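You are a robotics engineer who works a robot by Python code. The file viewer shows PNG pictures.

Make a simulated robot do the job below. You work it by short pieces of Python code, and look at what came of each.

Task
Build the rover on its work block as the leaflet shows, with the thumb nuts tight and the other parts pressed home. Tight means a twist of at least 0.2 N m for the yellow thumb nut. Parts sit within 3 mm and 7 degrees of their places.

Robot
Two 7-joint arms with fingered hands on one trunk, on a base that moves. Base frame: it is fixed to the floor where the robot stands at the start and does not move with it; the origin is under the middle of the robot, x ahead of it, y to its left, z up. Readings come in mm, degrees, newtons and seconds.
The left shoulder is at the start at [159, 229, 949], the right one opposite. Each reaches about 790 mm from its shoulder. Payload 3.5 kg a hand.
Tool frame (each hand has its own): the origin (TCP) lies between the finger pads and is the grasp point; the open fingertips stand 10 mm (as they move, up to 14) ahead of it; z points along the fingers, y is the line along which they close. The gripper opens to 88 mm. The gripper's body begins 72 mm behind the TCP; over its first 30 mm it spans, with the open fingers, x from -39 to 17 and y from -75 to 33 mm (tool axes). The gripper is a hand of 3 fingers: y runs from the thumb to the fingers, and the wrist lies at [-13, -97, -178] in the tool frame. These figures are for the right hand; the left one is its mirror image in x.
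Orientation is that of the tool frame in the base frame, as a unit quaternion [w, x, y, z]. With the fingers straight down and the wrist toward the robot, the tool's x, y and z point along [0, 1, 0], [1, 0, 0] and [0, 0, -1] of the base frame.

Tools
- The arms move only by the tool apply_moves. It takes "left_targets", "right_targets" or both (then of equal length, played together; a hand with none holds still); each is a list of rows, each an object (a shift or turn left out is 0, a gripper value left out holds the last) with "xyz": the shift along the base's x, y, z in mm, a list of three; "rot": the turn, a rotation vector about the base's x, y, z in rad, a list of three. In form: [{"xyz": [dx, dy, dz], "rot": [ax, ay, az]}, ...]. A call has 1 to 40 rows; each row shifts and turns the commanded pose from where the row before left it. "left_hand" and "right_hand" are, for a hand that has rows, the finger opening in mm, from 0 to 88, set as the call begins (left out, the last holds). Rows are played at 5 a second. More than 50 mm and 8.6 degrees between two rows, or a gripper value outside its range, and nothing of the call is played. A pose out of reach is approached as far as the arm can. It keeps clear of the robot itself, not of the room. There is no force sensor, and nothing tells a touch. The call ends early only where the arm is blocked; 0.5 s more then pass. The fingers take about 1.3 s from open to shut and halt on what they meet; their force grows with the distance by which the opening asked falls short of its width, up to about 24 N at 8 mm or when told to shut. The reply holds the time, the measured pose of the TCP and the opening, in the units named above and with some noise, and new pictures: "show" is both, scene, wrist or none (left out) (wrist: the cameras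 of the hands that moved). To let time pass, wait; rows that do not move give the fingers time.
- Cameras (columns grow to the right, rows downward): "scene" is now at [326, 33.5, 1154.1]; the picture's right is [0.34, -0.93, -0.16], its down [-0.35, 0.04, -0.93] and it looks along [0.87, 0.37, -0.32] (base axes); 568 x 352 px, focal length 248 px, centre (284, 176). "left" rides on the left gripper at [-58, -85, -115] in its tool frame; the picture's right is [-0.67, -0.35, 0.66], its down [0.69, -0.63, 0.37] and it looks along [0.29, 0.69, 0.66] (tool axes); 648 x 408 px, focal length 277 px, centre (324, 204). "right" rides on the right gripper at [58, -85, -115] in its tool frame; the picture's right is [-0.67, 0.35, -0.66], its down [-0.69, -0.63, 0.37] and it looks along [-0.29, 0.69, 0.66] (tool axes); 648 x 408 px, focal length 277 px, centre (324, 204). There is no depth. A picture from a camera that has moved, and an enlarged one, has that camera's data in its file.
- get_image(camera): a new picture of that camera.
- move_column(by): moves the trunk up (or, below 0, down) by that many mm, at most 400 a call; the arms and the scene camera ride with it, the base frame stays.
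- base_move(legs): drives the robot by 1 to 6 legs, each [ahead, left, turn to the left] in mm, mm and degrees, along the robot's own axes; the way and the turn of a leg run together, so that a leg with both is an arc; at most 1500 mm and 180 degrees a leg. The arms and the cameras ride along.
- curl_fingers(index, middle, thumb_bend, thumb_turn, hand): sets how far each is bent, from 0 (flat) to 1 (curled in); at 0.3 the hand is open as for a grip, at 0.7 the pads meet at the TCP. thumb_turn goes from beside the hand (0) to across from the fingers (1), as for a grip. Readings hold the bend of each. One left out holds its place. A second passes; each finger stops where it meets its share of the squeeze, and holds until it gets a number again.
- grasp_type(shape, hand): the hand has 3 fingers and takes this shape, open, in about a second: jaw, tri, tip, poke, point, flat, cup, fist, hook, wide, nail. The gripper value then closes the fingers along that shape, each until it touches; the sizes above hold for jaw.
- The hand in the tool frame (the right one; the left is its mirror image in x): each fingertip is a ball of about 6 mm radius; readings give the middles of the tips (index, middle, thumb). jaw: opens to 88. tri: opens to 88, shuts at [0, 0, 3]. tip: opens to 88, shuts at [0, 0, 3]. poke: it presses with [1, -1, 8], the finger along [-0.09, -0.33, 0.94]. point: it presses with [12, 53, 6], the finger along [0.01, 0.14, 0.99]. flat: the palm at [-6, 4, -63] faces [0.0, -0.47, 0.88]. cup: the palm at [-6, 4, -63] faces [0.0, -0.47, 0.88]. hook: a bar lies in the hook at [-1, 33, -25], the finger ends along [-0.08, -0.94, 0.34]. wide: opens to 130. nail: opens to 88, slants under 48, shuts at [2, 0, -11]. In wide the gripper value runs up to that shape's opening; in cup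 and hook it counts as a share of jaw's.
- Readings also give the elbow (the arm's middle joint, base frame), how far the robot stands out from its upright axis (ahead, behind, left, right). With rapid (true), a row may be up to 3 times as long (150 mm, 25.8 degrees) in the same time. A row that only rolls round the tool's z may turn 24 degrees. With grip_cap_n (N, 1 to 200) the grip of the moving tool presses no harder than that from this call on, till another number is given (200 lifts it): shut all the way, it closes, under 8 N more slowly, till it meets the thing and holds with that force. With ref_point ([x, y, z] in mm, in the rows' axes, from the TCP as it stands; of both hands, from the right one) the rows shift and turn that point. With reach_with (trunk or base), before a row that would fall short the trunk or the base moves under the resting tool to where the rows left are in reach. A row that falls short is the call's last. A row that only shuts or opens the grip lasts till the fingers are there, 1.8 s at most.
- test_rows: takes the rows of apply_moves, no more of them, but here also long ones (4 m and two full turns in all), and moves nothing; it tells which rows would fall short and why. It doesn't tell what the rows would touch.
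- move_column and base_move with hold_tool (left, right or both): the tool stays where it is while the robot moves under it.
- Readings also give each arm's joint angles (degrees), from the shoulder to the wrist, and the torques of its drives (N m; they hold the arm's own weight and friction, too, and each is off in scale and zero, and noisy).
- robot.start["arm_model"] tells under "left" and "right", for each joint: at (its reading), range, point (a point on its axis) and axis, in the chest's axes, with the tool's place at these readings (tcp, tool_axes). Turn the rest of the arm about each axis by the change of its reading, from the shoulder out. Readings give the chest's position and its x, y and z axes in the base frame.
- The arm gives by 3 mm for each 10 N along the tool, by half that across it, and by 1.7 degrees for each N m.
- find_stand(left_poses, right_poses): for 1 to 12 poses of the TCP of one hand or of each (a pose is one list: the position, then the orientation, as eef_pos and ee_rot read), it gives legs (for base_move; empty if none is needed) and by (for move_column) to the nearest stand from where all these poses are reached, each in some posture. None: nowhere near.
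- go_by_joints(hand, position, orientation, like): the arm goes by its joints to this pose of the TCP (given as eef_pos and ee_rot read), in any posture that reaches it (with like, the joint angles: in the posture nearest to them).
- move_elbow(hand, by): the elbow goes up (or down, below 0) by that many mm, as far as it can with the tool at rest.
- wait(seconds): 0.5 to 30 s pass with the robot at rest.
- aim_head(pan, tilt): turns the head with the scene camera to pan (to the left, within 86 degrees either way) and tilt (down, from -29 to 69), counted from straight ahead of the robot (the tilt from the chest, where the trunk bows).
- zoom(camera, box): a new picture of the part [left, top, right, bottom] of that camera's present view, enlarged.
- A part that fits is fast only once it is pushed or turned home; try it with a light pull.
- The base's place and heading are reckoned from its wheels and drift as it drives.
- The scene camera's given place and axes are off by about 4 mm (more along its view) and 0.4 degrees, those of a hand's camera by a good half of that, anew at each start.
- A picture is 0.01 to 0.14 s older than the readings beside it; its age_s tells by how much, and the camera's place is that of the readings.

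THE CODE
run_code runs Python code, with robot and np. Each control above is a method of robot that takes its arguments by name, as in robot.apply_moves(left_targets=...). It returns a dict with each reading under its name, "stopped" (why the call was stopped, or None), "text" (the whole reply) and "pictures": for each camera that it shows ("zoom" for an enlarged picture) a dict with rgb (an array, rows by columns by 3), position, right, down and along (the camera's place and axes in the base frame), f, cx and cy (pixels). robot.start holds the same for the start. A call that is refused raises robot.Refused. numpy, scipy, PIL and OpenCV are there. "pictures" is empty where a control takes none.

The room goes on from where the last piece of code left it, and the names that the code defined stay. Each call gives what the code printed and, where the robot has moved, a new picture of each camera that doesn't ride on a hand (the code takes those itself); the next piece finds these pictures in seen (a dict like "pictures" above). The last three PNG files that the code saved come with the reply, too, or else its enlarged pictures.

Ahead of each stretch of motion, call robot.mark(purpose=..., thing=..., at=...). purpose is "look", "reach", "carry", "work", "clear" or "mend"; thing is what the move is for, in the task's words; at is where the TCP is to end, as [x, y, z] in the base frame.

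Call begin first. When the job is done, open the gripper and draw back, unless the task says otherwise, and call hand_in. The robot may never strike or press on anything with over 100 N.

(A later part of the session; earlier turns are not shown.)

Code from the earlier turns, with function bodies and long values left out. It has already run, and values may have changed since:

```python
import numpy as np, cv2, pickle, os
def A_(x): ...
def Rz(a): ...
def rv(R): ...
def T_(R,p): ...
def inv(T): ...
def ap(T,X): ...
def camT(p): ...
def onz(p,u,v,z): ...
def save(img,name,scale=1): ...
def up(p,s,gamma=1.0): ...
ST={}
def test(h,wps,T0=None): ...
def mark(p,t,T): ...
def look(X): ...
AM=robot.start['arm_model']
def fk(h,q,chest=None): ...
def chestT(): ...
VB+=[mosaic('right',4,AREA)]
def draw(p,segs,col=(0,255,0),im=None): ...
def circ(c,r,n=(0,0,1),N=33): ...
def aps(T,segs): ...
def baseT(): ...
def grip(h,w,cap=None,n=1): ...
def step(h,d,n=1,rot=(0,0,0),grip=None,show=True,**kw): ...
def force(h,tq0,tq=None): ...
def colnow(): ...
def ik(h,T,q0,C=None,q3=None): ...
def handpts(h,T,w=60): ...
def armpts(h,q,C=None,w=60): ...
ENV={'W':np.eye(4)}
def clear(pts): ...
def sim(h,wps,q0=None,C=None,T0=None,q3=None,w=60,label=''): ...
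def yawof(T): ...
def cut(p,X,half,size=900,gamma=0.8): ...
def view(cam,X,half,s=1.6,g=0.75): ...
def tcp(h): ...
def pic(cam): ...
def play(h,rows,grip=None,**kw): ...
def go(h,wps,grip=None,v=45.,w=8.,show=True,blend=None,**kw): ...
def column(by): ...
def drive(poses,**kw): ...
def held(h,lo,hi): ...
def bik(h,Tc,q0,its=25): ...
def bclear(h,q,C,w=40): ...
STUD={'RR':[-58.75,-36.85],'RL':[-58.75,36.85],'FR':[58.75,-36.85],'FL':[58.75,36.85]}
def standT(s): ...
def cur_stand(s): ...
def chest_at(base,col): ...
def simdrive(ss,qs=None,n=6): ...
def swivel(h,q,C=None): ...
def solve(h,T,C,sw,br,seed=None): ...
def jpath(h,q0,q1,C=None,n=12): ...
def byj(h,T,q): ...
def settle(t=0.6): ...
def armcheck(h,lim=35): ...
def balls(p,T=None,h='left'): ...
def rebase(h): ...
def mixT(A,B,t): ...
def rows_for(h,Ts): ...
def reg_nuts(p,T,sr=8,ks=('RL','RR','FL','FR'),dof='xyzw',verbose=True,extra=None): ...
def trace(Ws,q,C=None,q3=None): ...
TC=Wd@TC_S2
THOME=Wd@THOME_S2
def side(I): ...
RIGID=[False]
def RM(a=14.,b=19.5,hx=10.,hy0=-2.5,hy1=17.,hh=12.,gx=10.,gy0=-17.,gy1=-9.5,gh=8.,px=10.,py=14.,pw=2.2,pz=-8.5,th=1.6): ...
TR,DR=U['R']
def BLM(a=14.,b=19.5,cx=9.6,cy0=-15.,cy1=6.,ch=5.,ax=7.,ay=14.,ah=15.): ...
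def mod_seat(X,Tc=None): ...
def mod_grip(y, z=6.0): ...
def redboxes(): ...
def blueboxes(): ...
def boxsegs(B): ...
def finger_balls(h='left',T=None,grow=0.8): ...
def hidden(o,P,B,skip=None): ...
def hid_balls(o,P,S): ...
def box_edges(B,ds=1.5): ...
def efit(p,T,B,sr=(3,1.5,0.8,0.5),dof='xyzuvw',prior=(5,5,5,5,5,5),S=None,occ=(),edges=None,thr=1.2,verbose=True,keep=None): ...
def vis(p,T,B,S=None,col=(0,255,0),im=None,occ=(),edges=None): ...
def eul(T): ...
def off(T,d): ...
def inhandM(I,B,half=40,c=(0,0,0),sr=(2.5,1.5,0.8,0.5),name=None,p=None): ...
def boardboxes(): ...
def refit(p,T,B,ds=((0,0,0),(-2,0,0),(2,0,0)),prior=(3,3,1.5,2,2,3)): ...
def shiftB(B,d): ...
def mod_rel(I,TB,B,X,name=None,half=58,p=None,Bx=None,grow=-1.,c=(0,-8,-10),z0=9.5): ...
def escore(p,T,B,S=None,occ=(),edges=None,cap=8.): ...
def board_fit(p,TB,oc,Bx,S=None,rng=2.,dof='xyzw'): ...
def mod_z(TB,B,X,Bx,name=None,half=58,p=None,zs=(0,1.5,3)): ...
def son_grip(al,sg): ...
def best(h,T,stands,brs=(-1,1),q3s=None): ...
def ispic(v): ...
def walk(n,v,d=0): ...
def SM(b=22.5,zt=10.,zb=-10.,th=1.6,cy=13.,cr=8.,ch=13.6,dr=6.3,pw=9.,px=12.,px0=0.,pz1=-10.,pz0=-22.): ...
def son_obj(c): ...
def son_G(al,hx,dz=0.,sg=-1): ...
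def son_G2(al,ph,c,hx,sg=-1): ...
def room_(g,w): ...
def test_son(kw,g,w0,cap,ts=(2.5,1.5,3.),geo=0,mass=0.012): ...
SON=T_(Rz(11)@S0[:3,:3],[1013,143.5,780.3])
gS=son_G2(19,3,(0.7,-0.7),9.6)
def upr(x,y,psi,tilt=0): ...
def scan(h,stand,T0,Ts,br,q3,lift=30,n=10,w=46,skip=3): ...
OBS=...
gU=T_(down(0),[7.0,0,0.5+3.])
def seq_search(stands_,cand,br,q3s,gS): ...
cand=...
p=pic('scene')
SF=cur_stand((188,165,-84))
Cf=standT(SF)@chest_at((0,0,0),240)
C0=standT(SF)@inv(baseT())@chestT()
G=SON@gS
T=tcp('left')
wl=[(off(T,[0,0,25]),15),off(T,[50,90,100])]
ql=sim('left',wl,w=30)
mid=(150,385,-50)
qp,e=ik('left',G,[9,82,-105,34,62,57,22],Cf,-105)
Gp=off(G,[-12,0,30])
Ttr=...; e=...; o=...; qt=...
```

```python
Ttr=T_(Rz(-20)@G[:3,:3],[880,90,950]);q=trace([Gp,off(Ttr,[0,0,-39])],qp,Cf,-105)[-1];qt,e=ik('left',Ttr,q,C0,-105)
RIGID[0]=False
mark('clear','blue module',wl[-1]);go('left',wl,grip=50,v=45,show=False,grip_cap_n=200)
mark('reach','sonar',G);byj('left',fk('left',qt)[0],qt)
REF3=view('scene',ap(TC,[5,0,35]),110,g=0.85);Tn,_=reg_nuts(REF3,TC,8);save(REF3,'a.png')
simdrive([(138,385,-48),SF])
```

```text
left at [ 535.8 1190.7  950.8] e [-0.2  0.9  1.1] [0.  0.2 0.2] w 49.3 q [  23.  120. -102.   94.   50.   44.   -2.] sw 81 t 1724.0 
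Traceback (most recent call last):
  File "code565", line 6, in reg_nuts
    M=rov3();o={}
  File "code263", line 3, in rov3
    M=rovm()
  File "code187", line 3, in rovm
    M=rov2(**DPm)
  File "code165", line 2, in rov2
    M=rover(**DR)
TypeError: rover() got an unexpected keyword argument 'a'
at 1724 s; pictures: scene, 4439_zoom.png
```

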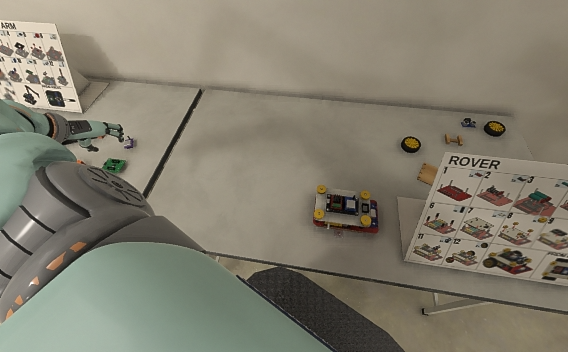

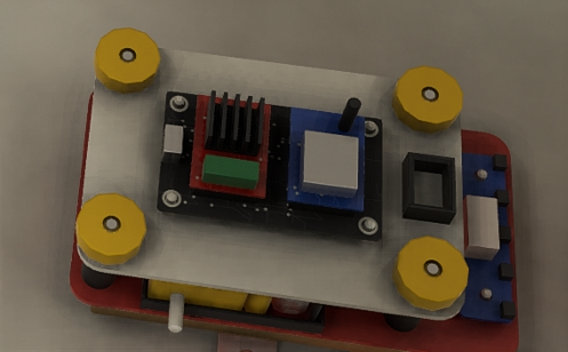

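```python
DRED=DR;DR={}
Tn,_=reg_nuts(REF3,TC,8);print(STUD)
TC=T_(Rz(yawof(Tn)),[Tn[0,3],Tn[1,3],TC[2,3]]);TC_S2=TC.copy();THOME_S2=THOME.copy();W_S2=ENV['W'].copy()
simdrive([(138,385,-48),SF])
r=drive([(138,385,-48),SF]);armcheck('left');print(r['text'][:300])
r=look([900,230,800]);settle(0.3)
p=pic('scene');save(up(p,1.8,0.8),'a.png');save(up(pic('left'),1.5,0.8),'b.png')
```

```text
['nRL', 'nRR', 'nFL', 'nFR']
C [551.09 553.41 810.5 ] [  0.01   0.01 -85.47] sd [0.28 0.64 1.14 0.16] 
 rms 0.1 [('s0.nRL', 0.12), ('s0.nFR', 0.11), ('s0.nRR', 0.1)] cam dev [0.]
{'RR': [-58.75, -36.85], 'RL': [-58.75, 36.85], 'FR': [58.75, -36.85], 'FL': [58.75, 36.85]}
left leaf/wall/table [155. 166. 195.] tcp path [[533.0, 1191.0], [673.0, 969.0], [756.0, 721.0], [866.0, 416.0], [880.0, 93.0]] z 950.0
right leaf/wall/table [185. 470. 452.] tcp path [[559.0, 254.0], [475.0, 54.0], [347.0, -121.0], [223.0, -264.0], [62.0, -363.0]] z 1236.0
gaps [246, 242, 241, 242, 247, 255, 265, 252, 242, 235, 233, 234, 239]
t 1728.1 base [182.8, 166.5, -84.4] chest [185.8, 183.4, 1240.7] trunk [-316.0, 138.0] stopped None []
took 4.099999999999909 stands out [546.0, 261.0, 722.0, 549.0]
 sw 81 clear [162. 170. 196.]
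t: 1728.1
left_eef_pos: [881.8, 72.5, 950.1]
left_ee_rot: [0.019, 0.975, -0.118, 0.185]
left_gripper_width: 49.3
left_shape: jaw
left_bend: [0.47, 0.47, 0.49, 1.0]
left_fingertips: [[-5.7, 31.7, 3.9], [8.9, 30.8, 3.3], [-0.6, -30.9, 2.5]]
left_joint angles: [23.1, 120.4, -102.1, 94.1, 50.7, 43.9, -2
at 1730 s; pictures: scene, a.png, b.png
```

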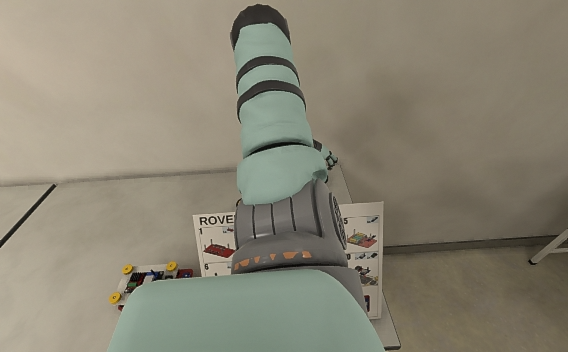

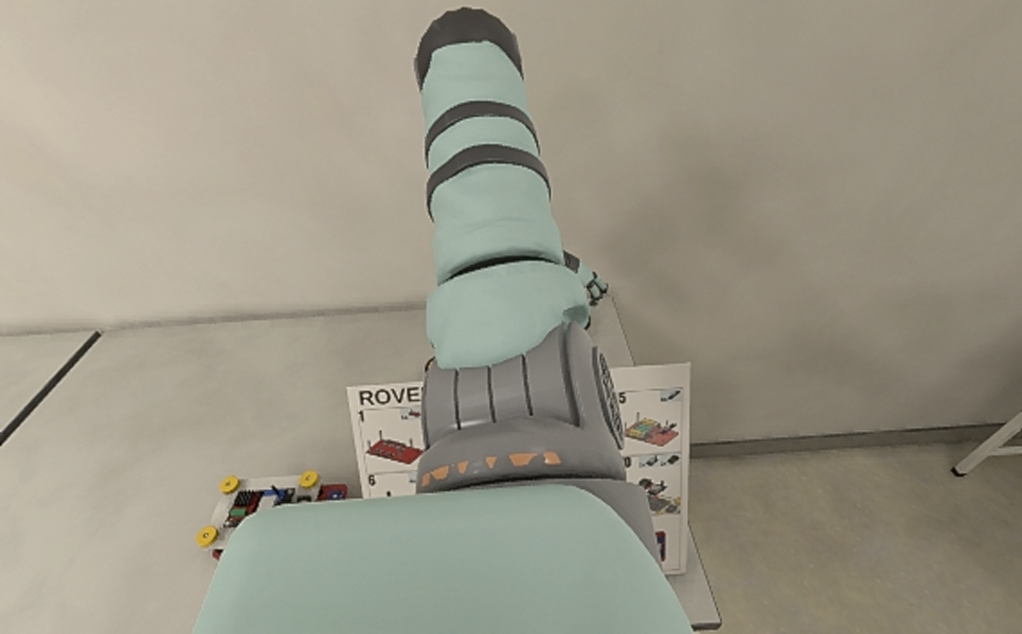

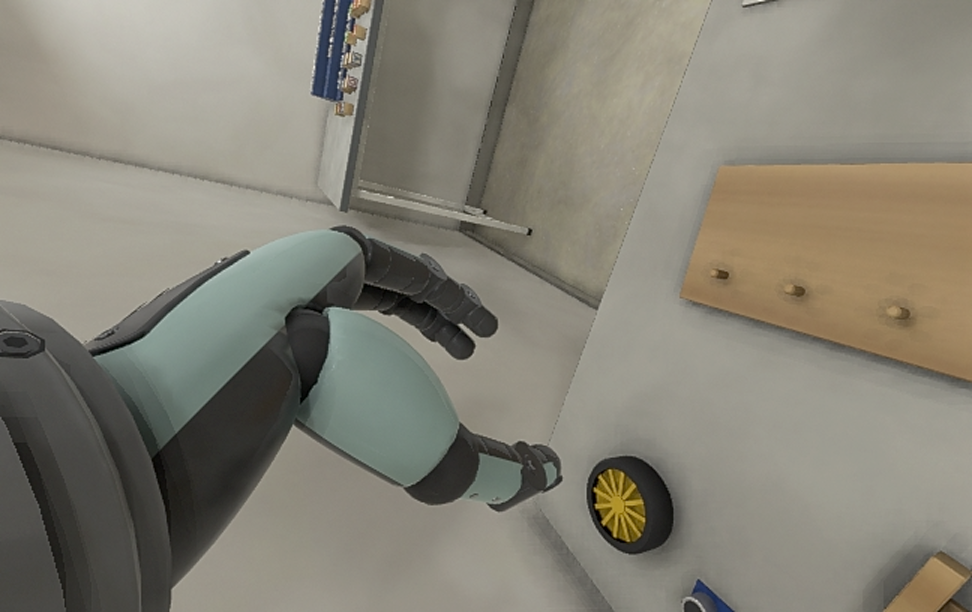

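```python
ph=up(pic('left'),1.5,0.8);ps=up(pic('scene'),1.8,0.8)
print('plank',[onz(ph,u,v,z).round(0)[:2].tolist() for u,v,z in ((720,166,788),(683,292,788),(971,163,788),(971,375,788))],'pegs',[onz(ph,u,v,798).round(0)[:2].tolist() for u,v in ((714,272),(788,289),(893,311))])
print('B',onz(ph,615,504,801).round(0),'son corner',onz(ph,698,580,781).round(0),'H',onz(ph,940,553,796).round(0),'table end',onz(ph,712,0,779).round(0),onz(ph,560,410,779).round(0))
print('leaf top',onz(ps,346,386,1046).round(0),onz(ps,691,362,1046).round(0),ap(ENV['W'],[621,375,1046]).round(0),'nuts',[onz(ps,u,v,856).round(0)[:2].tolist() for u,v in ((229,483),(308,478),(206,535))],[ap(TC,STUD[k]+[46]).round(0)[:2].tolist() for k in ('RL','FL','RR')])
print('wall',[onz(ps,u,v,779).round(0)[:2].tolist() for u,v in ((110,333),(400,313))],onz(ph,540,510,779).round(0),onz(ph,610,607,779).round(0))
ov=cut(VB[2],A_([830,150,780]),220,1200);save(ov,'a.png')
```

```text
plank [[776.0, 4.0], [854.0, 19.0], [758.0, 108.0], [833.0, 145.0]] pegs [[834.0, 37.0], [828.0, 77.0], [820.0, 116.0]]
B [999.  51. 801.] son corner [1005.  107.  781.] H [897. 169. 796.] table end [674. -62. 779.] [996. -45. 779.]
leaf top [ 612.  382. 1046.] [ 639.  -39. 1046.] [ 610.  389. 1045.] nuts [[589.0, 608.0], [596.0, 491.0], [514.0, 603.0]] [[583.0, 615.0], [592.0, 498.0], [510.0, 609.0]]
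wall [[1006.0, 1139.0], [1050.0, 460.0]] [1089.  -21.  779.] [1084.   71.  779.]
at 1730 s; pictures: a.png
```

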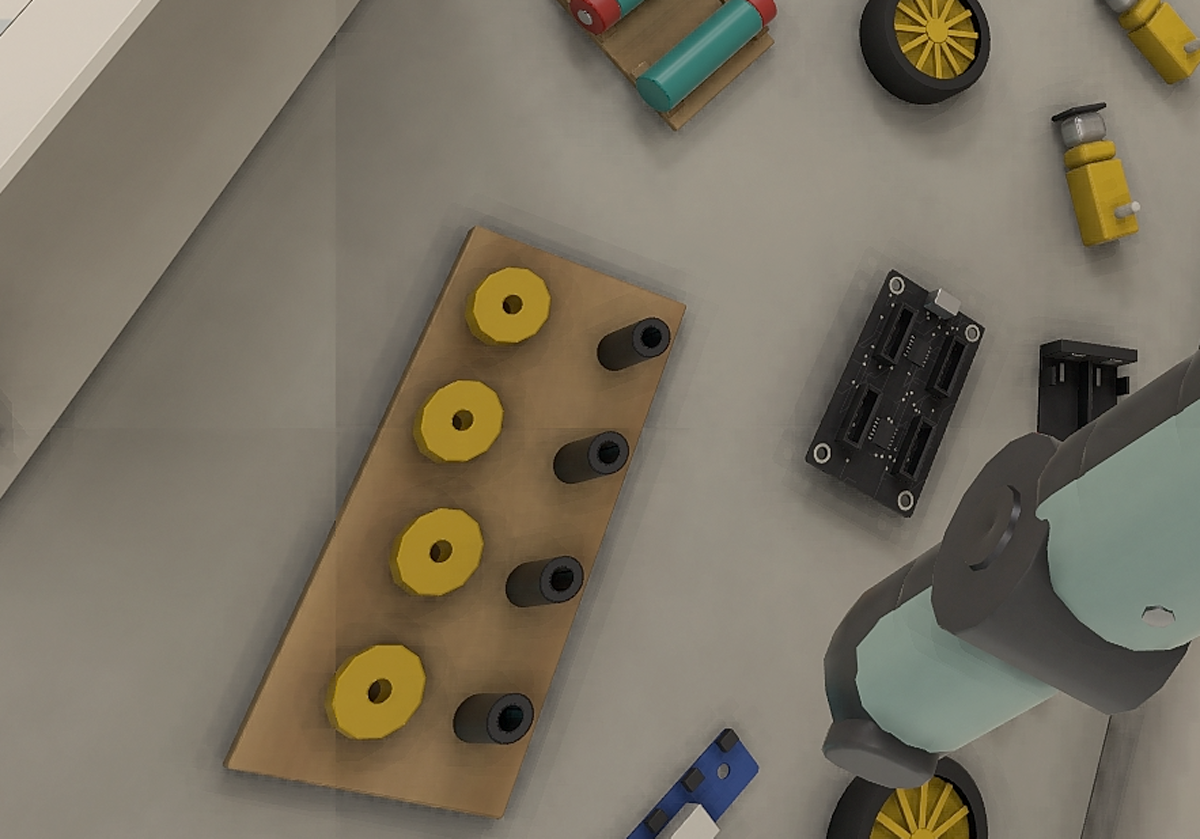

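```python
A0=A_([(1003,64),(583,615),(592,498),(510,609)]);A1=A_([(999,51),(589,608),(596,491),(514,603)])
c0,c1=A0.mean(0),A1.mean(0);a0,a1=A0-c0,A1-c1;th=np.degrees(np.arctan2((a0[:,0]*a1[:,1]-a0[:,1]*a1[:,0]).sum(),(a0*a1).sum()))
Wd=T_(Rz(th),[*c1,0])@T_(np.eye(3),[*-c0,0]);print(th,ap(Wd,np.c_[A0,np.zeros(4)])[:,:2]-A1)
ENV['W']=Wd@W_S2;TC=Wd@TC_S2;THOME=Wd@THOME_S2;SON=Wd@SON
OBS=[(tuple(ap(Wd,[*c,0])[:2]),r,z) for c,r,z in OBS]+[((x+(150-y)*0.16,y),14,788) for x in (765,792,818) for y in (30,60,90,120,150,170)]+[((x,y),3,799) for x,y in ((834,37),(828,77),(820,116),(813,156))]
Bs=inv(ENV['W'])@baseT();st_=(Bs[0,3],Bs[1,3],yawof(Bs));print(st_,SON[:3,3])
cand=[(x,y,ps) for x in (720,760,800,840,900,950,990) for y in (250,290,400,440,480,530) for ps in (-195,-180,-165,-150,-135,-120,-105,-90,-75) if all(np.hypot(x-c[0],y-c[1])>r+32 for c,r,z in OBS)]
def seq_search(stands_,cand,br,q3s,gS,k=8):
  Ts=[upr(*c,3)@gS for c in cand];res=[]
  for stand in stands_:
    for q3 in q3s:
        o=scan('left',stand,SON@gS,Ts,br,q3,lift=40,skip=2,n=12)
        if o is None: continue
        C=chest_at(stand[:3],stand[3]);q=o[1][-1];N=len(q);rg=A_(AM['left']['range']);m2=np.full(N,99.);d2=np.full(N,99.)
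        for s in np.arange(1,9)/8:
            Tc=A_([inv(C)@inv(ENV['W'])@off(mixT(T,upr(*c)@gU,s),[0,0,50*min(1,3*s,3*(1-s))]) for T,c in zip(Ts,cand)]);q0=q.copy();q,e=bik('left',Tc,q,12)
            m2=np.minimum(m2,np.where((e<1)&(np.abs(q-q0).max(1)<60),np.minimum(q-rg[:,0],rg[:,1]-q).min(1),-99));d2=np.minimum(d2,bclear('left',q,np.tile(C,(N,1,1)))[0])
        sc=np.minimum.reduce([o[0][:,0]*1.5,o[0][:,1]-5,o[0][:,2]*2,o[0][:,3],o[0][:,4]*2,m2*1.5,d2-5]);tv=np.abs(np.diff(o[1],axis=0)).max(2).max(0)
        for i in np.argsort(-sc)[:k]: res.append((sc[i],int(stand[3]),q3,cand[i],o[0][i].round().astype(int).tolist(),int(m2[i]),int(d2[i]),int(tv[i]),o[1][-1,i].round().astype(int).tolist(),q[i].round().astype(int).tolist()))
  for r in sorted(res,key=lambda a:-a[0])[:24]: print(int(r[0]),*[str(x).replace(' ','') for x in r[1:]])
seq_search([(*st_,c) for c in (240,)],cand,1,(-102,-85),gS,12)
```

```text
-0.8986308799675422 [[ 0.46 -0.39]
 [-0.85  0.13]
 [-0.68 -0.  ]
 [ 1.07  0.27]]
(np.float64(191.70178203698308), np.float64(160.55819833249228), np.float64(-84.55583690755941)) [1010.71  129.94  780.3 ]
28 240 -85 (720,480,-120) [40,41,19,67,14] 21 45 15 [-11,83,-85,86,-113,76,56] [-44,70,-85,43,17,109,-41]
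28 240 -102 (720,480,-120) [40,43,19,67,14] 28 37 14 [1,82,-102,86,-105,68,58] [-38,70,-102,43,25,115,-46]
22 240 -102 (760,440,-135) [40,38,19,65,11] 34 43 16 [5,83,-102,91,-124,76,63] [-31,75,-102,41,16,112,-48]
22 240 -85 (760,440,-135) [33,38,19,65,11] 27 52 17 [-7,84,-85,91,-131,83,59] [-38,75,-85,41,8,107,-42]
21 240 -102 (760,400,-105) [37,41,19,56,11] 36 67 15 [10,81,-102,67,-87,88,32] [-29,82,-102,60,37,105,-30]
21 240 -85 (760,400,-105) [38,42,19,56,11] 26 72 14 [0,81,-85,68,-97,95,32] [-39,82,-85,60,32,98,-25]
21 240 -85 (840,250,-150) [18,44,19,62,11] 35 67 18 [15,82,-85,85,-146,108,37] [-12,89,-85,48,-8,96,-23]
21 240 -102 (840,250,-150) [27,43,19,62,11] 40 67 19 [27,82,-102,85,-137,100,42] [-2,89,-102,48,0,98,-27]
20 240 -102 (800,400,-120) [36,46,19,53,10] 35 41 16 [11,82,-102,72,-101,84,38] [-29,75,-102,37,24,113,-31]
20 240 -85 (800,400,-120) [36,47,19,53,10] 30 48 16 [0,82,-85,72,-111,91,36] [-35,75,-85,37,15,108,-26]
20 240 -85 (720,440,-120) [41,43,19,67,10] 24 56 14 [-6,84,-85,89,-113,82,56] [-42,79,-85,58,22,100,-40]
20 240 -102 (720,440,-120) [41,43,19,67,10] 33 56 14 [6,83,-102,89,-106,74,58] [-33,78,-102,58,28,106,-46]
20 240 -102 (720,480,-105) [39,41,19,66,10] 27 36 14 [0,81,-102,74,-83,73,40] [-39,69,-102,46,34,116,-38]
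20 240 -85 (720,480,-105) [39,45,19,66,10] 19 42 13 [-10,81,-85,74,-93,80,40] [-46,69,-85,46,27,109,-32]
19 240 -85 (720,480,-90) [37,25,19,59,13] 18 44 12 [-11,76,-85,56,-80,92,23] [-47,70,-85,51,37,106,-24]
19 240 -102 (800,400,-135) [38,52,19,62,10] 31 37 16 [10,84,-102,85,-120,80,53] [-27,75,-102,33,14,115,-40]
19 240 -85 (800,400,-135) [36,52,19,62,10] 31 43 15 [-1,84,-85,85,-128,87,49] [-33,75,-85,34,4,111,-35]
19 240 -102 (800,400,-150) [23,36,19,64,10] 32 40 18 [7,84,-102,94,-141,83,64] [-24,77,-102,34,5,112,-49]
19 240 -85 (800,400,-150) [16,35,19,64,10] 32 46 18 [-5,84,-85,94,-148,90,59] [-30,77,-85,34,-5,109,-44]
19 240 -85 (760,440,-120) [38,52,19,64,10] 25 52 14 [-5,83,-85,80,-111,83,47] [-40,74,-85,42,17,108,-34]
19 240 -102 (760,440,-120) [38,50,19,64,10] 32 42 15 [6,83,-102,80,-102,76,48] [-33,74,-102,42,25,113,-39]
19 240 -102 (720,400,-90) [39,36,19,61,10] 35 60 14 [8,80,-102,63,-74,93,27] [-31,84,-102,75,48,102,-31]
19 240 -85 (720,400,-90) [39,38,19,61,10] 23 61 13 [-2,80,-85,63,-84,99,28] [-42,84,-85,76,45,95,-27]
19 240 -102 (720,440,-105) [39,47,19,66,10] 31 59 14 [5,82,-102,77,-86,78,42] [-34,78,-102,61,36,108,-38]
at 1730 s; pictures: none, as the robot has not moved
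```

```python
column(-38);armcheck('left')
G=SON@gS;Gp=G@T_(np.eye(3),[0,0,-34])
sim('left',[off(Gp,[-25,-5,35]),Gp,G],w=50);test('left',[off(Gp,[-25,-5,35]),Gp,G])
go('left',[off(Gp,[-25,-5,35]),Gp],grip=50,v=36);rebase('left');armcheck('left',25)
p=view('left',SON[:3,3]+[0,-10,5],62,s=1.6,g=0.7);PS2=p
DS=dict(b=22.5,zt=11.,zb=-10.,th=1.5,cy=13.,cr=8.,ch=13.4,dr=6.2,pw=8.9,px=11.,px0=-1.,pz1=-10.4,pz0=-23.1)
def sonboxes(): return [(0,1.5,-22.5,22.5,-10,11),(-1,11,-8.9,8.9,-23.1,-10.4)]
def sonsegs(): return boxsegs(sonboxes())+[A_(circ([x,y,0],r,n=[1,0,0],N=32)) for y in (13,-13) for x,r in ((1.5,8),(13.4,6.2))]
save(draw(p,balls(p),(255,255,0),draw(p,aps(SON,sonsegs()))),'a.png')
```

```text
col 238.0 
 sw 88 clear [163. 168. 160.]
 q [  3. 105. -91.  72.  66.  46.   7.] err 0 margin 34(j2) leaf/wall/table [126.  92. 104.] elbow [ 725.  186. 1251.]
 q [  3.  95. -91.  56.  60.  48.  14.] err 0 margin 52(j2) leaf/wall/table [93. 67. 69.] elbow [ 729.  189. 1198.]
 q [  2.  86. -91.  41.  54.  50.  21.] err 0 margin 39(j4) leaf/wall/table [59. 54. 37.] elbow [ 725.  191. 1147.]
every row is in reach
left fingertips at the last pose, as now bent (base frame): [[1008.0, 98.0, 786.0], [1020.0, 100.0, 792.0], [1004.0, 161.0, 790.0]]
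left at [995.6 128.7 823.2] e [ 0.3  0.2 -1.2] [ 0.1  0.1 -0.4] w 49.3 q [  5.  95. -95.  56.  61.  50.  13.] elb [ 732.  185. 1200.] t 1732.5
 sw 95 clear [93. 67. 70.]
at 1733 s; pictures: scene, a.png
```

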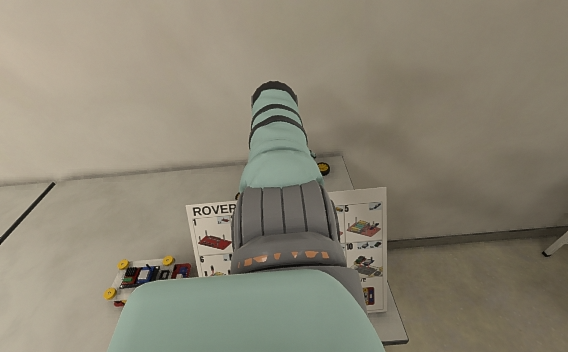

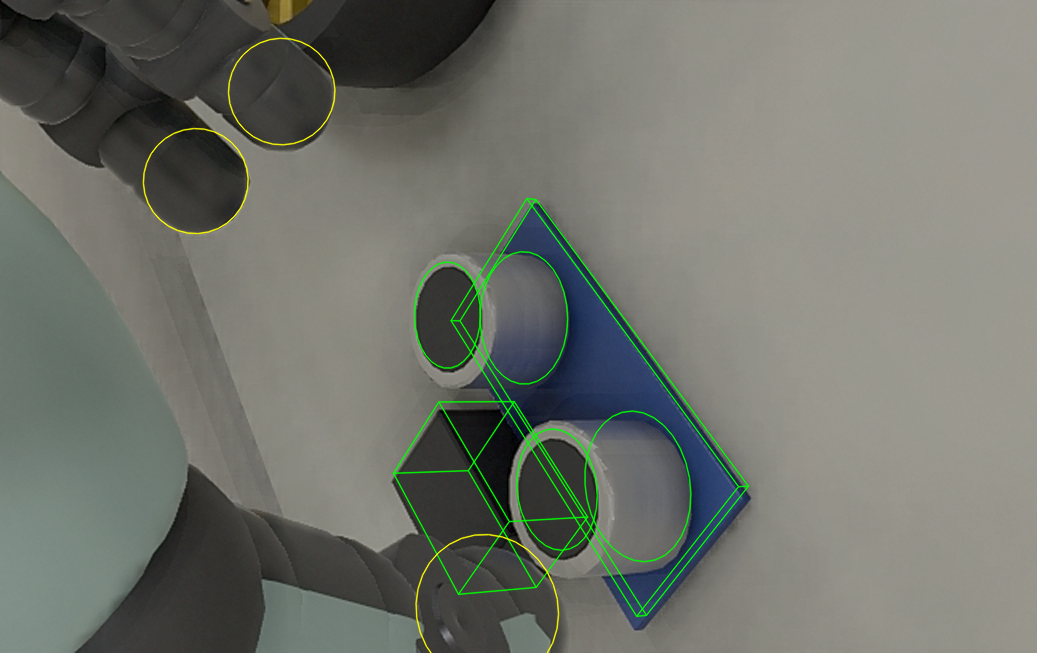

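```python
code9='''
def sonocc():
    B=sonboxes()
    for y in (13,-13): B+=[(1.5,13.3,y-a,y+a,-b,b) for a,b in ((7.8,2.2),(7,4),(5.7,5.7),(4,7),(2.2,7.8))]
    return B
def ring_edges(c,r,n=(1,0,0),N=32):
    P=A_(circ(c,r,n=list(n),N=N))[:-1];D=np.cross(A_(n),P-A_(c));return P,D/np.linalg.norm(D,axis=1)[:,None]
def son_edges(ds=1.5,N=32):
    E=[box_edges(sonboxes(),ds)]+[ring_edges([13.45,y,0],6.2,N=N) for y in (13,-13)];return np.vstack([e[0] for e in E]),np.vstack([e[1] for e in E])
def son_fit(p,T,prior=(3,3,3,3,3,3),S=None,rng=1.5,dof='xyzuvw',occ=()):
    S=finger_balls(grow=0.3) if S is None else S;Ce=camT(p)[:3,:3];R=[];E=son_edges()
    for a,b in ((0,0),(1,0),(-1,0),(0,1),(0,-1)):
        T1=efit(p,off(T,(Ce[:,0]*a+Ce[:,1]*b)*rng),sonocc(),sr=(2,1.2,0.7),thr=1.5,S=S,dof=dof,prior=prior,edges=E,occ=occ,verbose=False)[0];R.append((T1,escore(p,T1,sonocc(),S,occ,edges=E)))
    T1,s=max(R,key=lambda a:a[1]);T1,n=efit(p,T1,sonocc(),sr=(0.7,0.45),S=S,dof=dof,prior=prior,edges=E,occ=occ,verbose=False);return T1,n,round(float(s),1)
def son_vis(p,T,im=None): return vis(p,T,sonocc(),finger_balls(grow=0.3),im=im,edges=son_edges(0.8,64))
'''
open('lib25.py','a').write(code9);exec(code9)
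T1,n,s=son_fit(p,SON,prior=(2,4,4,3,3,3));print(T1.round(3),n,s)
print('heights of the rests',ap(T1,[[0,22,11],[0,-22,11],[-1,9,-23],[-1,-9,-23]])[:,2].round(1))
save(son_vis(p,T1),'a.png')
print('wheel edge in sonar frame',[ap(inv(T1),onz(p,u,v,783)).round(0).tolist() for u,v in ((380,87),(440,65),(490,5))])
```

```text
[[  -0.06   -0.17   -0.98 1009.48]
 [  -0.03    0.98   -0.17  131.91]
 [   1.      0.01   -0.06  781.87]
 [   0.      0.      0.      1.  ]] 188 7.5
heights of the rests [781.5 780.8 782.5 782.2]
wheel edge in sonar frame [[2.0, -58.0, 2.0], [3.0, -48.0, 13.0], [3.0, -45.0, 25.0]]
at 1733 s; pictures: a.png
```

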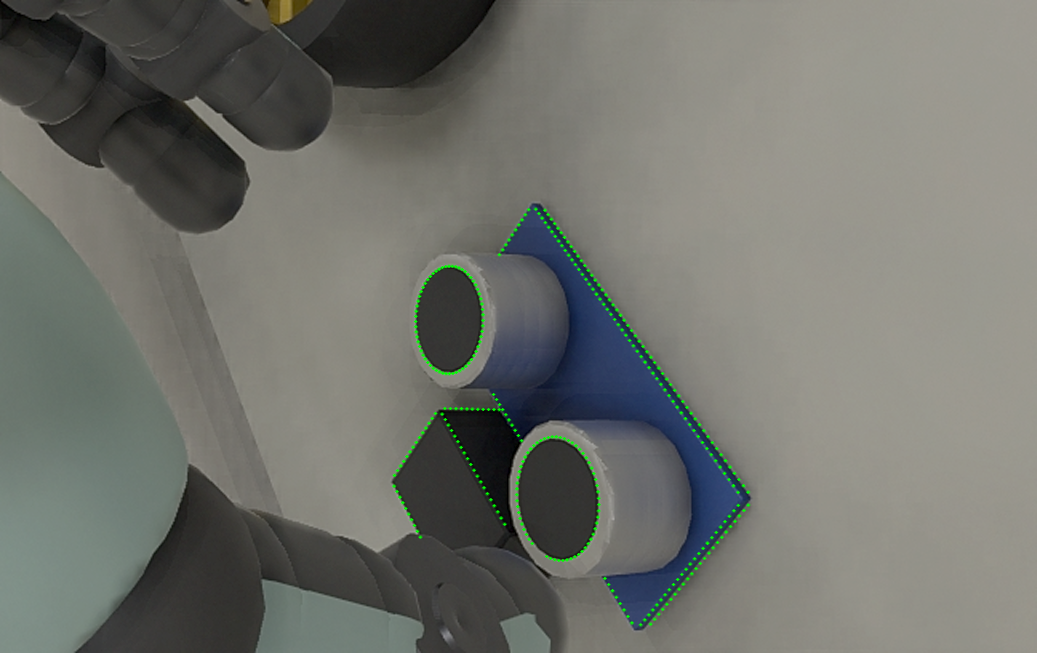

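```python
SON=T1;G=SON@gS
go('left',[G@T_(np.eye(3),[0,0,-14]),G@T_(np.eye(3),[0,0,-1.5])],grip=47,v=11);rebase('left');armcheck('left',25)
p=view('left',SON[:3,3]+[0,0,5],48,s=1.6,g=0.7)
T1,n,s=son_fit(p,SON,prior=(2,3,3,1,1,1));print(T1[:3,3],n,s)
NOM=lambda w:A_([[-5.3,w/2+6.5,3.1],[9.,w/2+6.5,3.1],[0.1,-w/2-6.7,2.4]])
print('tips',ap(inv(T1)@tcp('left'),A_(ST['left_fingertips'])).round(1).tolist(),'nominal',ap(inv(T1)@tcp('left'),NOM(47)).round(1).tolist())
save(draw(p,[circ(ap(tcp('left'),t_),6,n=ap(tcp('left'),t_)-camT(p)[:3,3]) for t_ in NOM(ST['left_gripper_width'])],(255,255,0),son_vis(p,T1)),'a.png');SON=T1
```

```text
left at [1005.9  132.   794.9] e [-1.1 -1.6  0.2] [-0.  -0.1  0.3] w 46.4 q [  4.  89. -95.  48.  60.  49.  15.] elb [ 727.  184. 1161.] t 1733.7
 sw 96 clear [70. 57. 41.]
[1009.72  129.4   779.89] 177 6.9
tips [[9.2, -27.4, 8.6], [14.1, -29.4, -3.7], [12.2, 31.2, 2.0]] nominal [[9.5, -28.5, 9.8], [14.2, -29.2, -3.7], [12.2, 31.3, 1.7]]
at 1734 s; pictures: scene, a.png
```

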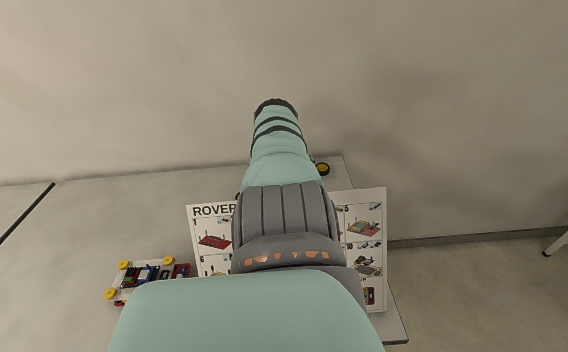

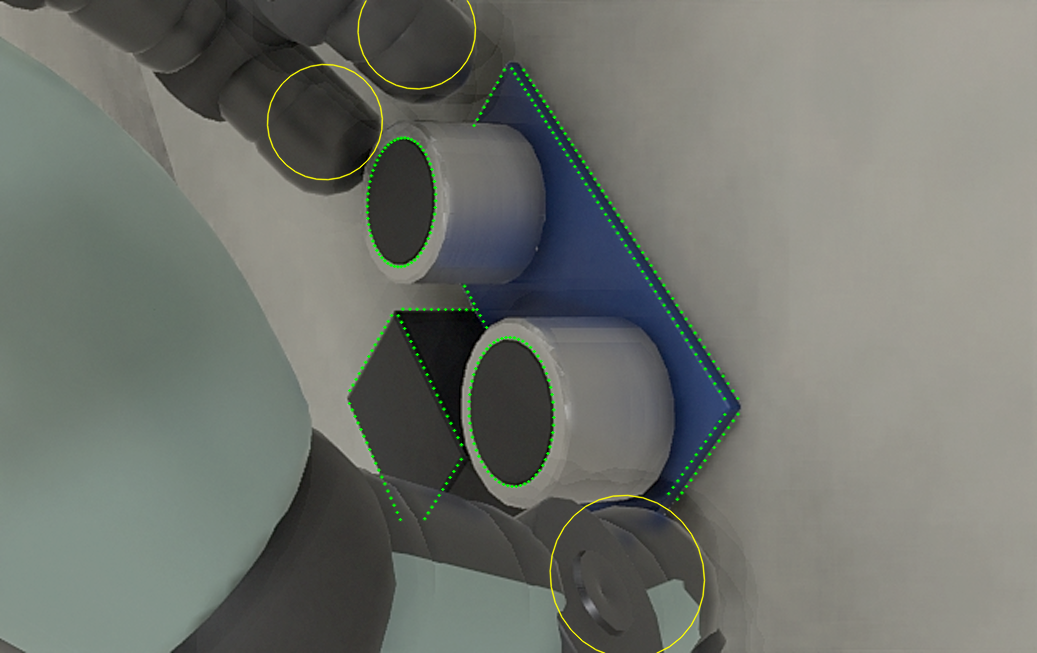

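```python
step('left',SON[:3,:3]@A_([-2.0,-0.5,-2.4]),1,show=False)
p=view('left',SON[:3,3]+[0,0,5],48,s=1.6,g=0.7)
T1,n,s=son_fit(p,SON,prior=(2,3,3,1,1,1));print(T1[:3,3],n,s)
tp=ap(inv(T1)@tcp('left'),A_(ST['left_fingertips']));print('tips',tp.round(1).tolist(),'nominal',ap(inv(T1)@tcp('left'),NOM(47)).round(1).tolist())
save(draw(p,balls(p),(255,255,0),son_vis(p,T1)),'a.png');SON=T1
D=upr(720,480,-120,3)@gS
def son_path(T0,D,n=17,h=42):
    W=[]
    for s in (np.arange(1,n+1)/n):
        W.append(off(mixT(T0,D,s),[0,0,h*min(1,3.2*(1-s))*min(1,0.35+4*s)]))
    return W
W=[off(tcp('left'),[0,0,12])]+son_path(tcp('left'),off(D,[0,0,7]))
q=trace(W,A_(ST['left_joint angles']),chestT(),ST['left_joint angles'][2]);print(q[::3].round(0),[A_(clear(armpts('left',q_,None,42)[0])).round(0).tolist() for q_ in q[::3]])
test('left',W)
```

```text
[1009.5   129.81  780.25] 181 6.9
tips [[6.6, -29.3, 6.7], [11.8, -30.4, -6.1], [9.8, 30.2, -0.6]] nominal [[7.2, -29.4, 7.3], [11.9, -30.2, -6.1], [9.8, 30.4, -0.8]]
[[  5.  90. -95.  48.  59.  49.  17.]
 [  2.  99. -95.  56.  26.  58.  22.]
 [  2. 102. -95.  60.  -2.  64.  23.]
 [  3. 104. -95.  69. -29.  64.  26.]
 [  3. 103. -95.  81. -57.  61.  37.]
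 [  0.  94. -95.  88. -89.  64.  52.]] [[73.0, 55.0, 49.0], [107.0, 76.0, 75.0], [116.0, 85.0, 71.0], [120.0, 113.0, 65.0], [118.0, 165.0, 60.0], [83.0, 242.0, 38.0]]
every row is in reach
left fingertips at the last pose, as now bent (base frame): [[691.0, 492.0, 818.0], [688.0, 487.0, 805.0], [741.0, 458.0, 811.0]]
at 1734 s; pictures: scene, a.png
```

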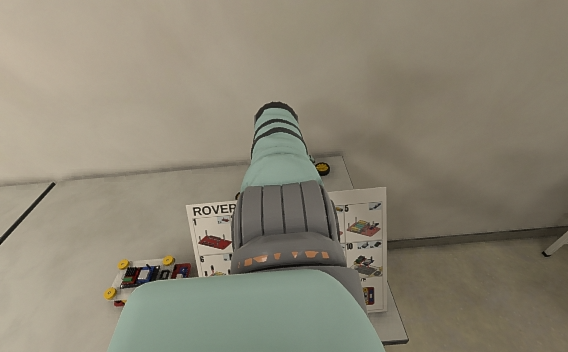

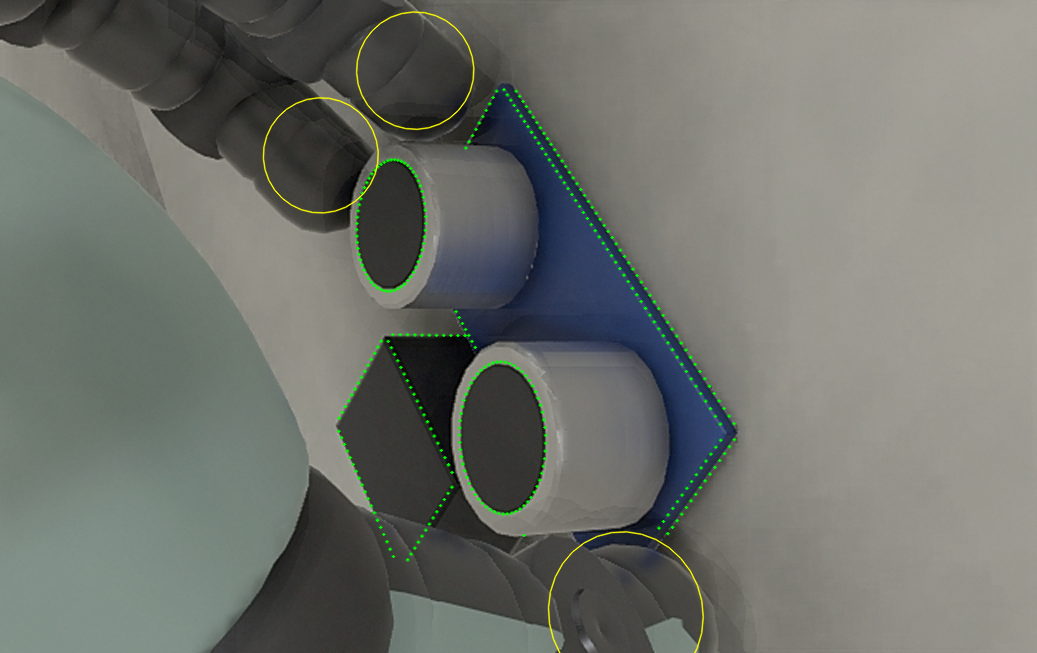

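```python
grip('left',0,2.5)
RIGID[0]=True
p=view('left',SON[:3,3]+[0,0,5],48,s=1.6,g=0.7);T1,n,s=son_fit(p,SON,prior=(2,3,3,3,3,3),rng=2);ISo=inv(tcp('left'))@T1
def son_state(I): return 'tips %s eyes %s up %s w %.1f t %.1f'%(ap(inv(I),A_(ST['left_fingertips'])).round(1).tolist(),(tcp('left')@I)[:3,0].round(2),(tcp('left')@I)[:3,2].round(2),ST['left_gripper_width'],ST['t'])
print(n,s,son_state(ISo));save(draw(p,balls(p),(255,255,0),son_vis(p,T1)),'b.png')
held('left',34,43)
mark('carry','sonar',D)
step('left',[0,0,12],2,show=False)
p=view('left',(tcp('left')@ISo)[:3,3]+[0,0,5],48,s=1.6,g=0.7);T1,n,s=son_fit(p,tcp('left')@ISo,prior=(2,2,2,4,4,4));ISo=inv(tcp('left'))@T1
print(n,s,son_state(ISo));save(draw(p,balls(p),(255,255,0),son_vis(p,T1)),'a.png')
print('in-hand change',np.degrees(rv((gS@ISo)[:3,:3])).round(1),(gS@ISo)[:3,3].round(1))
```

```text
width 35.5 tips [[-5.9, 24.1, 3.6], [8.7, 24.1, 3.1], [0.0, -26.2, 2.9]] pos [1006.5, 130.6, 792.4] None
157 6.8 tips [[6.7, -24.7, 6.9], [12.1, -25.2, -6.7], [9.6, 25.3, -0.2]] eyes [-0.05 -0.02  1.  ] up [-0.99 -0.16 -0.06] w 35.5 t 1735.4
157 6.6 tips [[7.2, -24.7, 7.2], [12.0, -24.8, -6.9], [10.1, 25.4, 0.3]] eyes [-0.07 -0.02  1.  ] up [-0.99 -0.15 -0.07] w 34.9 t 1736.2
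in-hand change [-1.2 -0.3  0.4] [-0.9  1.5  0.1]
at 1736 s; pictures: scene, b.png, a.png
```

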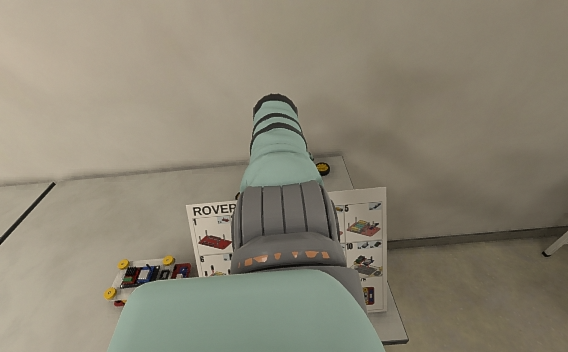

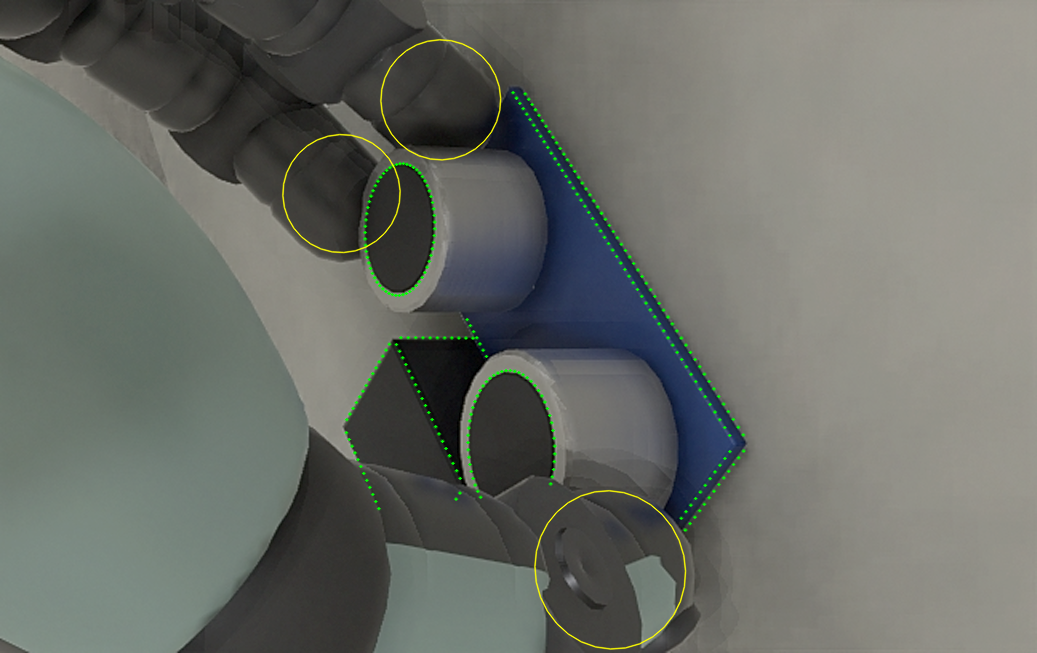

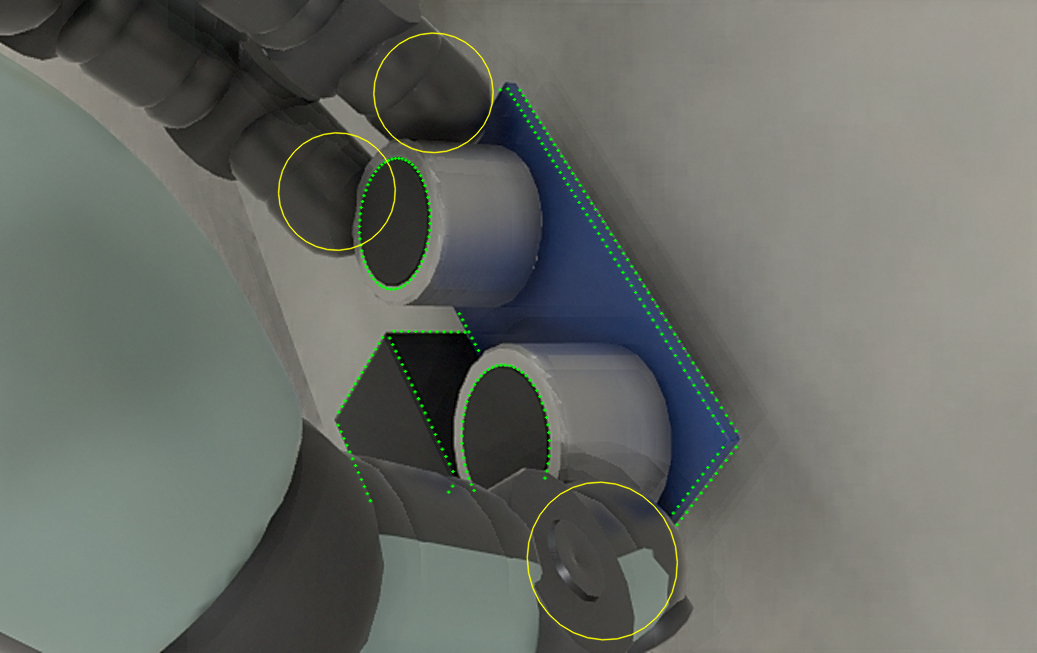

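```python
T0=tcp('left');D=upr(720,480,-120,2)@inv(ISo);D7=off(D,[0,0,8])
ang=np.degrees(np.linalg.norm(rv(D7[:3,:3]@T0[:3,:3].T)));n=int(np.ceil(ang/8.3-1.6));w=np.r_[0.5,np.ones(n),0.75,0.35];s=np.cumsum(w)/w.sum();print(ang,n,ang/w.sum())
W=[off(mixT(T0,D7,a),[0,0,42*min(1,3.4*(1-a))*min(1,0.2+5*a)]) for a in s]
r=play('left',rows_for('left',W));print(r['stopped'],r['left_eef_pos'],W[-1][:3,3],A_(r['left_joint angles']).round(0));rebase('left');armcheck('left',15)
p=view('left',(tcp('left')@ISo)[:3,3]+[0,0,-5],52,s=1.6,g=0.7);T1,n,s=son_fit(p,tcp('left')@ISo,prior=(3,3,3,6,6,6),rng=2.5);ISo=inv(tcp('left'))@T1
print(n,s,son_state(ISo));save(draw(p,balls(p),(255,255,0),son_vis(p,T1)),'a.png')
print('plug bottom z',ap(T1,[[-1,9,-23.1],[-1,-9,-23.1],[11,9,-23.1],[11,-9,-23.1]])[:,2].round(1))
```

```text
144.61875646491805 16 8.21697479914307
None [711.8, 470.7, 812.9] [713.47 470.19 813.38] [  15.   81. -122.   90.  -98.   60.   66.]
 sw 124 clear [ 45. 289.  25.]
152 7.5 tips [[7.8, -24.4, 6.7], [10.7, -23.2, -7.1], [10.7, 24.3, 1.1]] eyes [-0.5  -0.86  0.1 ] up [0.06 0.08 0.99] w 36.0 t 1740.9
plug bottom z [785.6 785.9 786.8 787.1]
at 1741 s; pictures: scene, a.png
```

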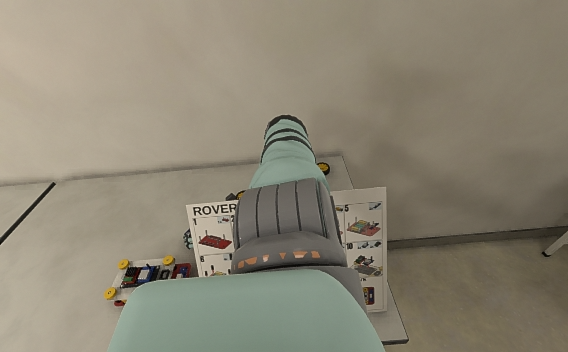

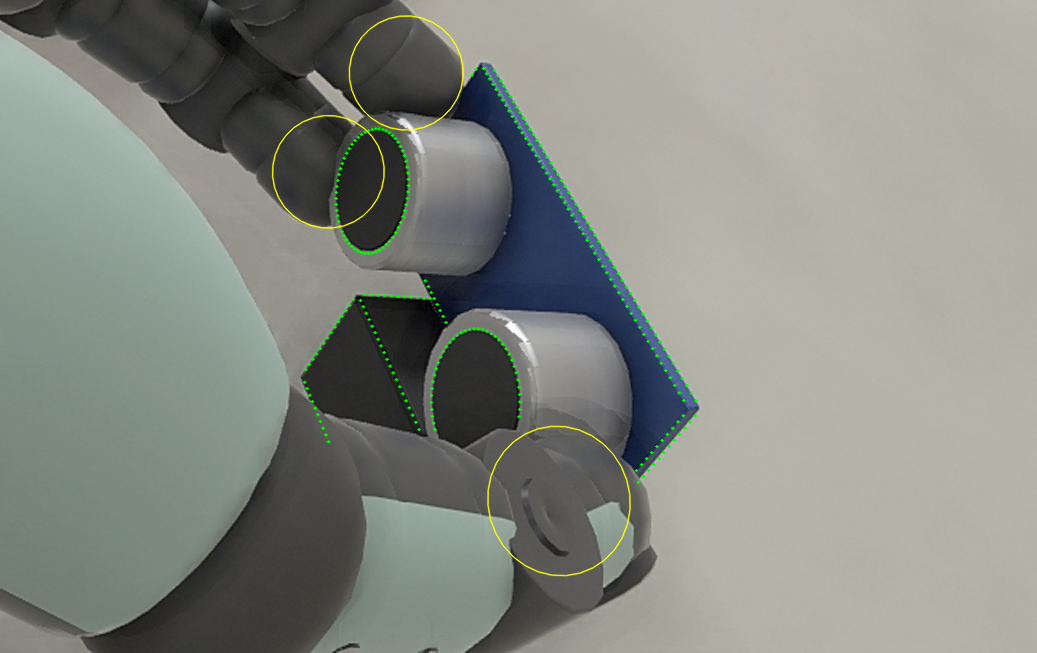

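```python
def obs_clear(T,w=42):
    P=handpts('left',T,w);X=A_([a for a,r in P]);R=A_([r for a,r in P])
    return int(min((np.hypot(np.maximum(np.linalg.norm(X[:,:2]-A_(c),axis=1)-r,0),np.maximum(X[:,2]-z,0))-R).min() for c,r,z in OBS)),(X[:,2]-R-780).round().astype(int).tolist()
Ts=tcp('left')@ISo;psi=np.degrees(np.arctan2(Ts[1,0],Ts[0,0]));b_=ap(Ts,[0,0,-23.1])
D=off(upr(b_[0],b_[1],psi,3.5),[0,0,0.2])@inv(ISo);print(obs_clear(D))
tq0=A_(ST['left_joint torques'])
go('left',[D],v=3.5,w=2);print('F',force('left',tq0).round(1))
p=view('left',(tcp('left')@ISo)[:3,3]+[0,0,-5],52,s=1.6,g=0.7);T1,n,s=son_fit(p,tcp('left')@ISo,prior=(3,3,3,6,6,6),rng=1.5);I1=inv(tcp('left'))@T1
print(n,s,son_state(I1));save(draw(p,balls(p),(255,255,0),son_vis(p,T1)),'a.png')
print('plug bottom z',ap(T1,[[-1,9,-23.1],[-1,-9,-23.1],[11,9,-23.1],[11,-9,-23.1]])[:,2].round(1),'moved in hand',(inv(ISo)@I1)[:3,3].round(1))
```

```text
(12, [25, 14, 16, 15, 24, 95, 80, 27, 19, 35, 16, 16])
left at [712.  470.  806.4] e [-1.2  0.2  1. ] [-0.   0.2  0. ] w 36.0 q [  14.   79. -122.   88.  -98.   61.   67.] elb [ 719.  165. 1118.] t 1741.6
F [-0.1  0.9 -1.7]
152 7.5 tips [[7.4, -24.4, 6.4], [10.9, -23.3, -7.2], [10.4, 25.1, 0.6]] eyes [-0.5  -0.87  0.02] up [-0.    0.02  1.  ] w 36.0 t 1741.6
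plug bottom z [781.1 780.8 781.3 781. ] moved in hand [0.1 0.  0.9]
at 1742 s; pictures: scene, a.png
```

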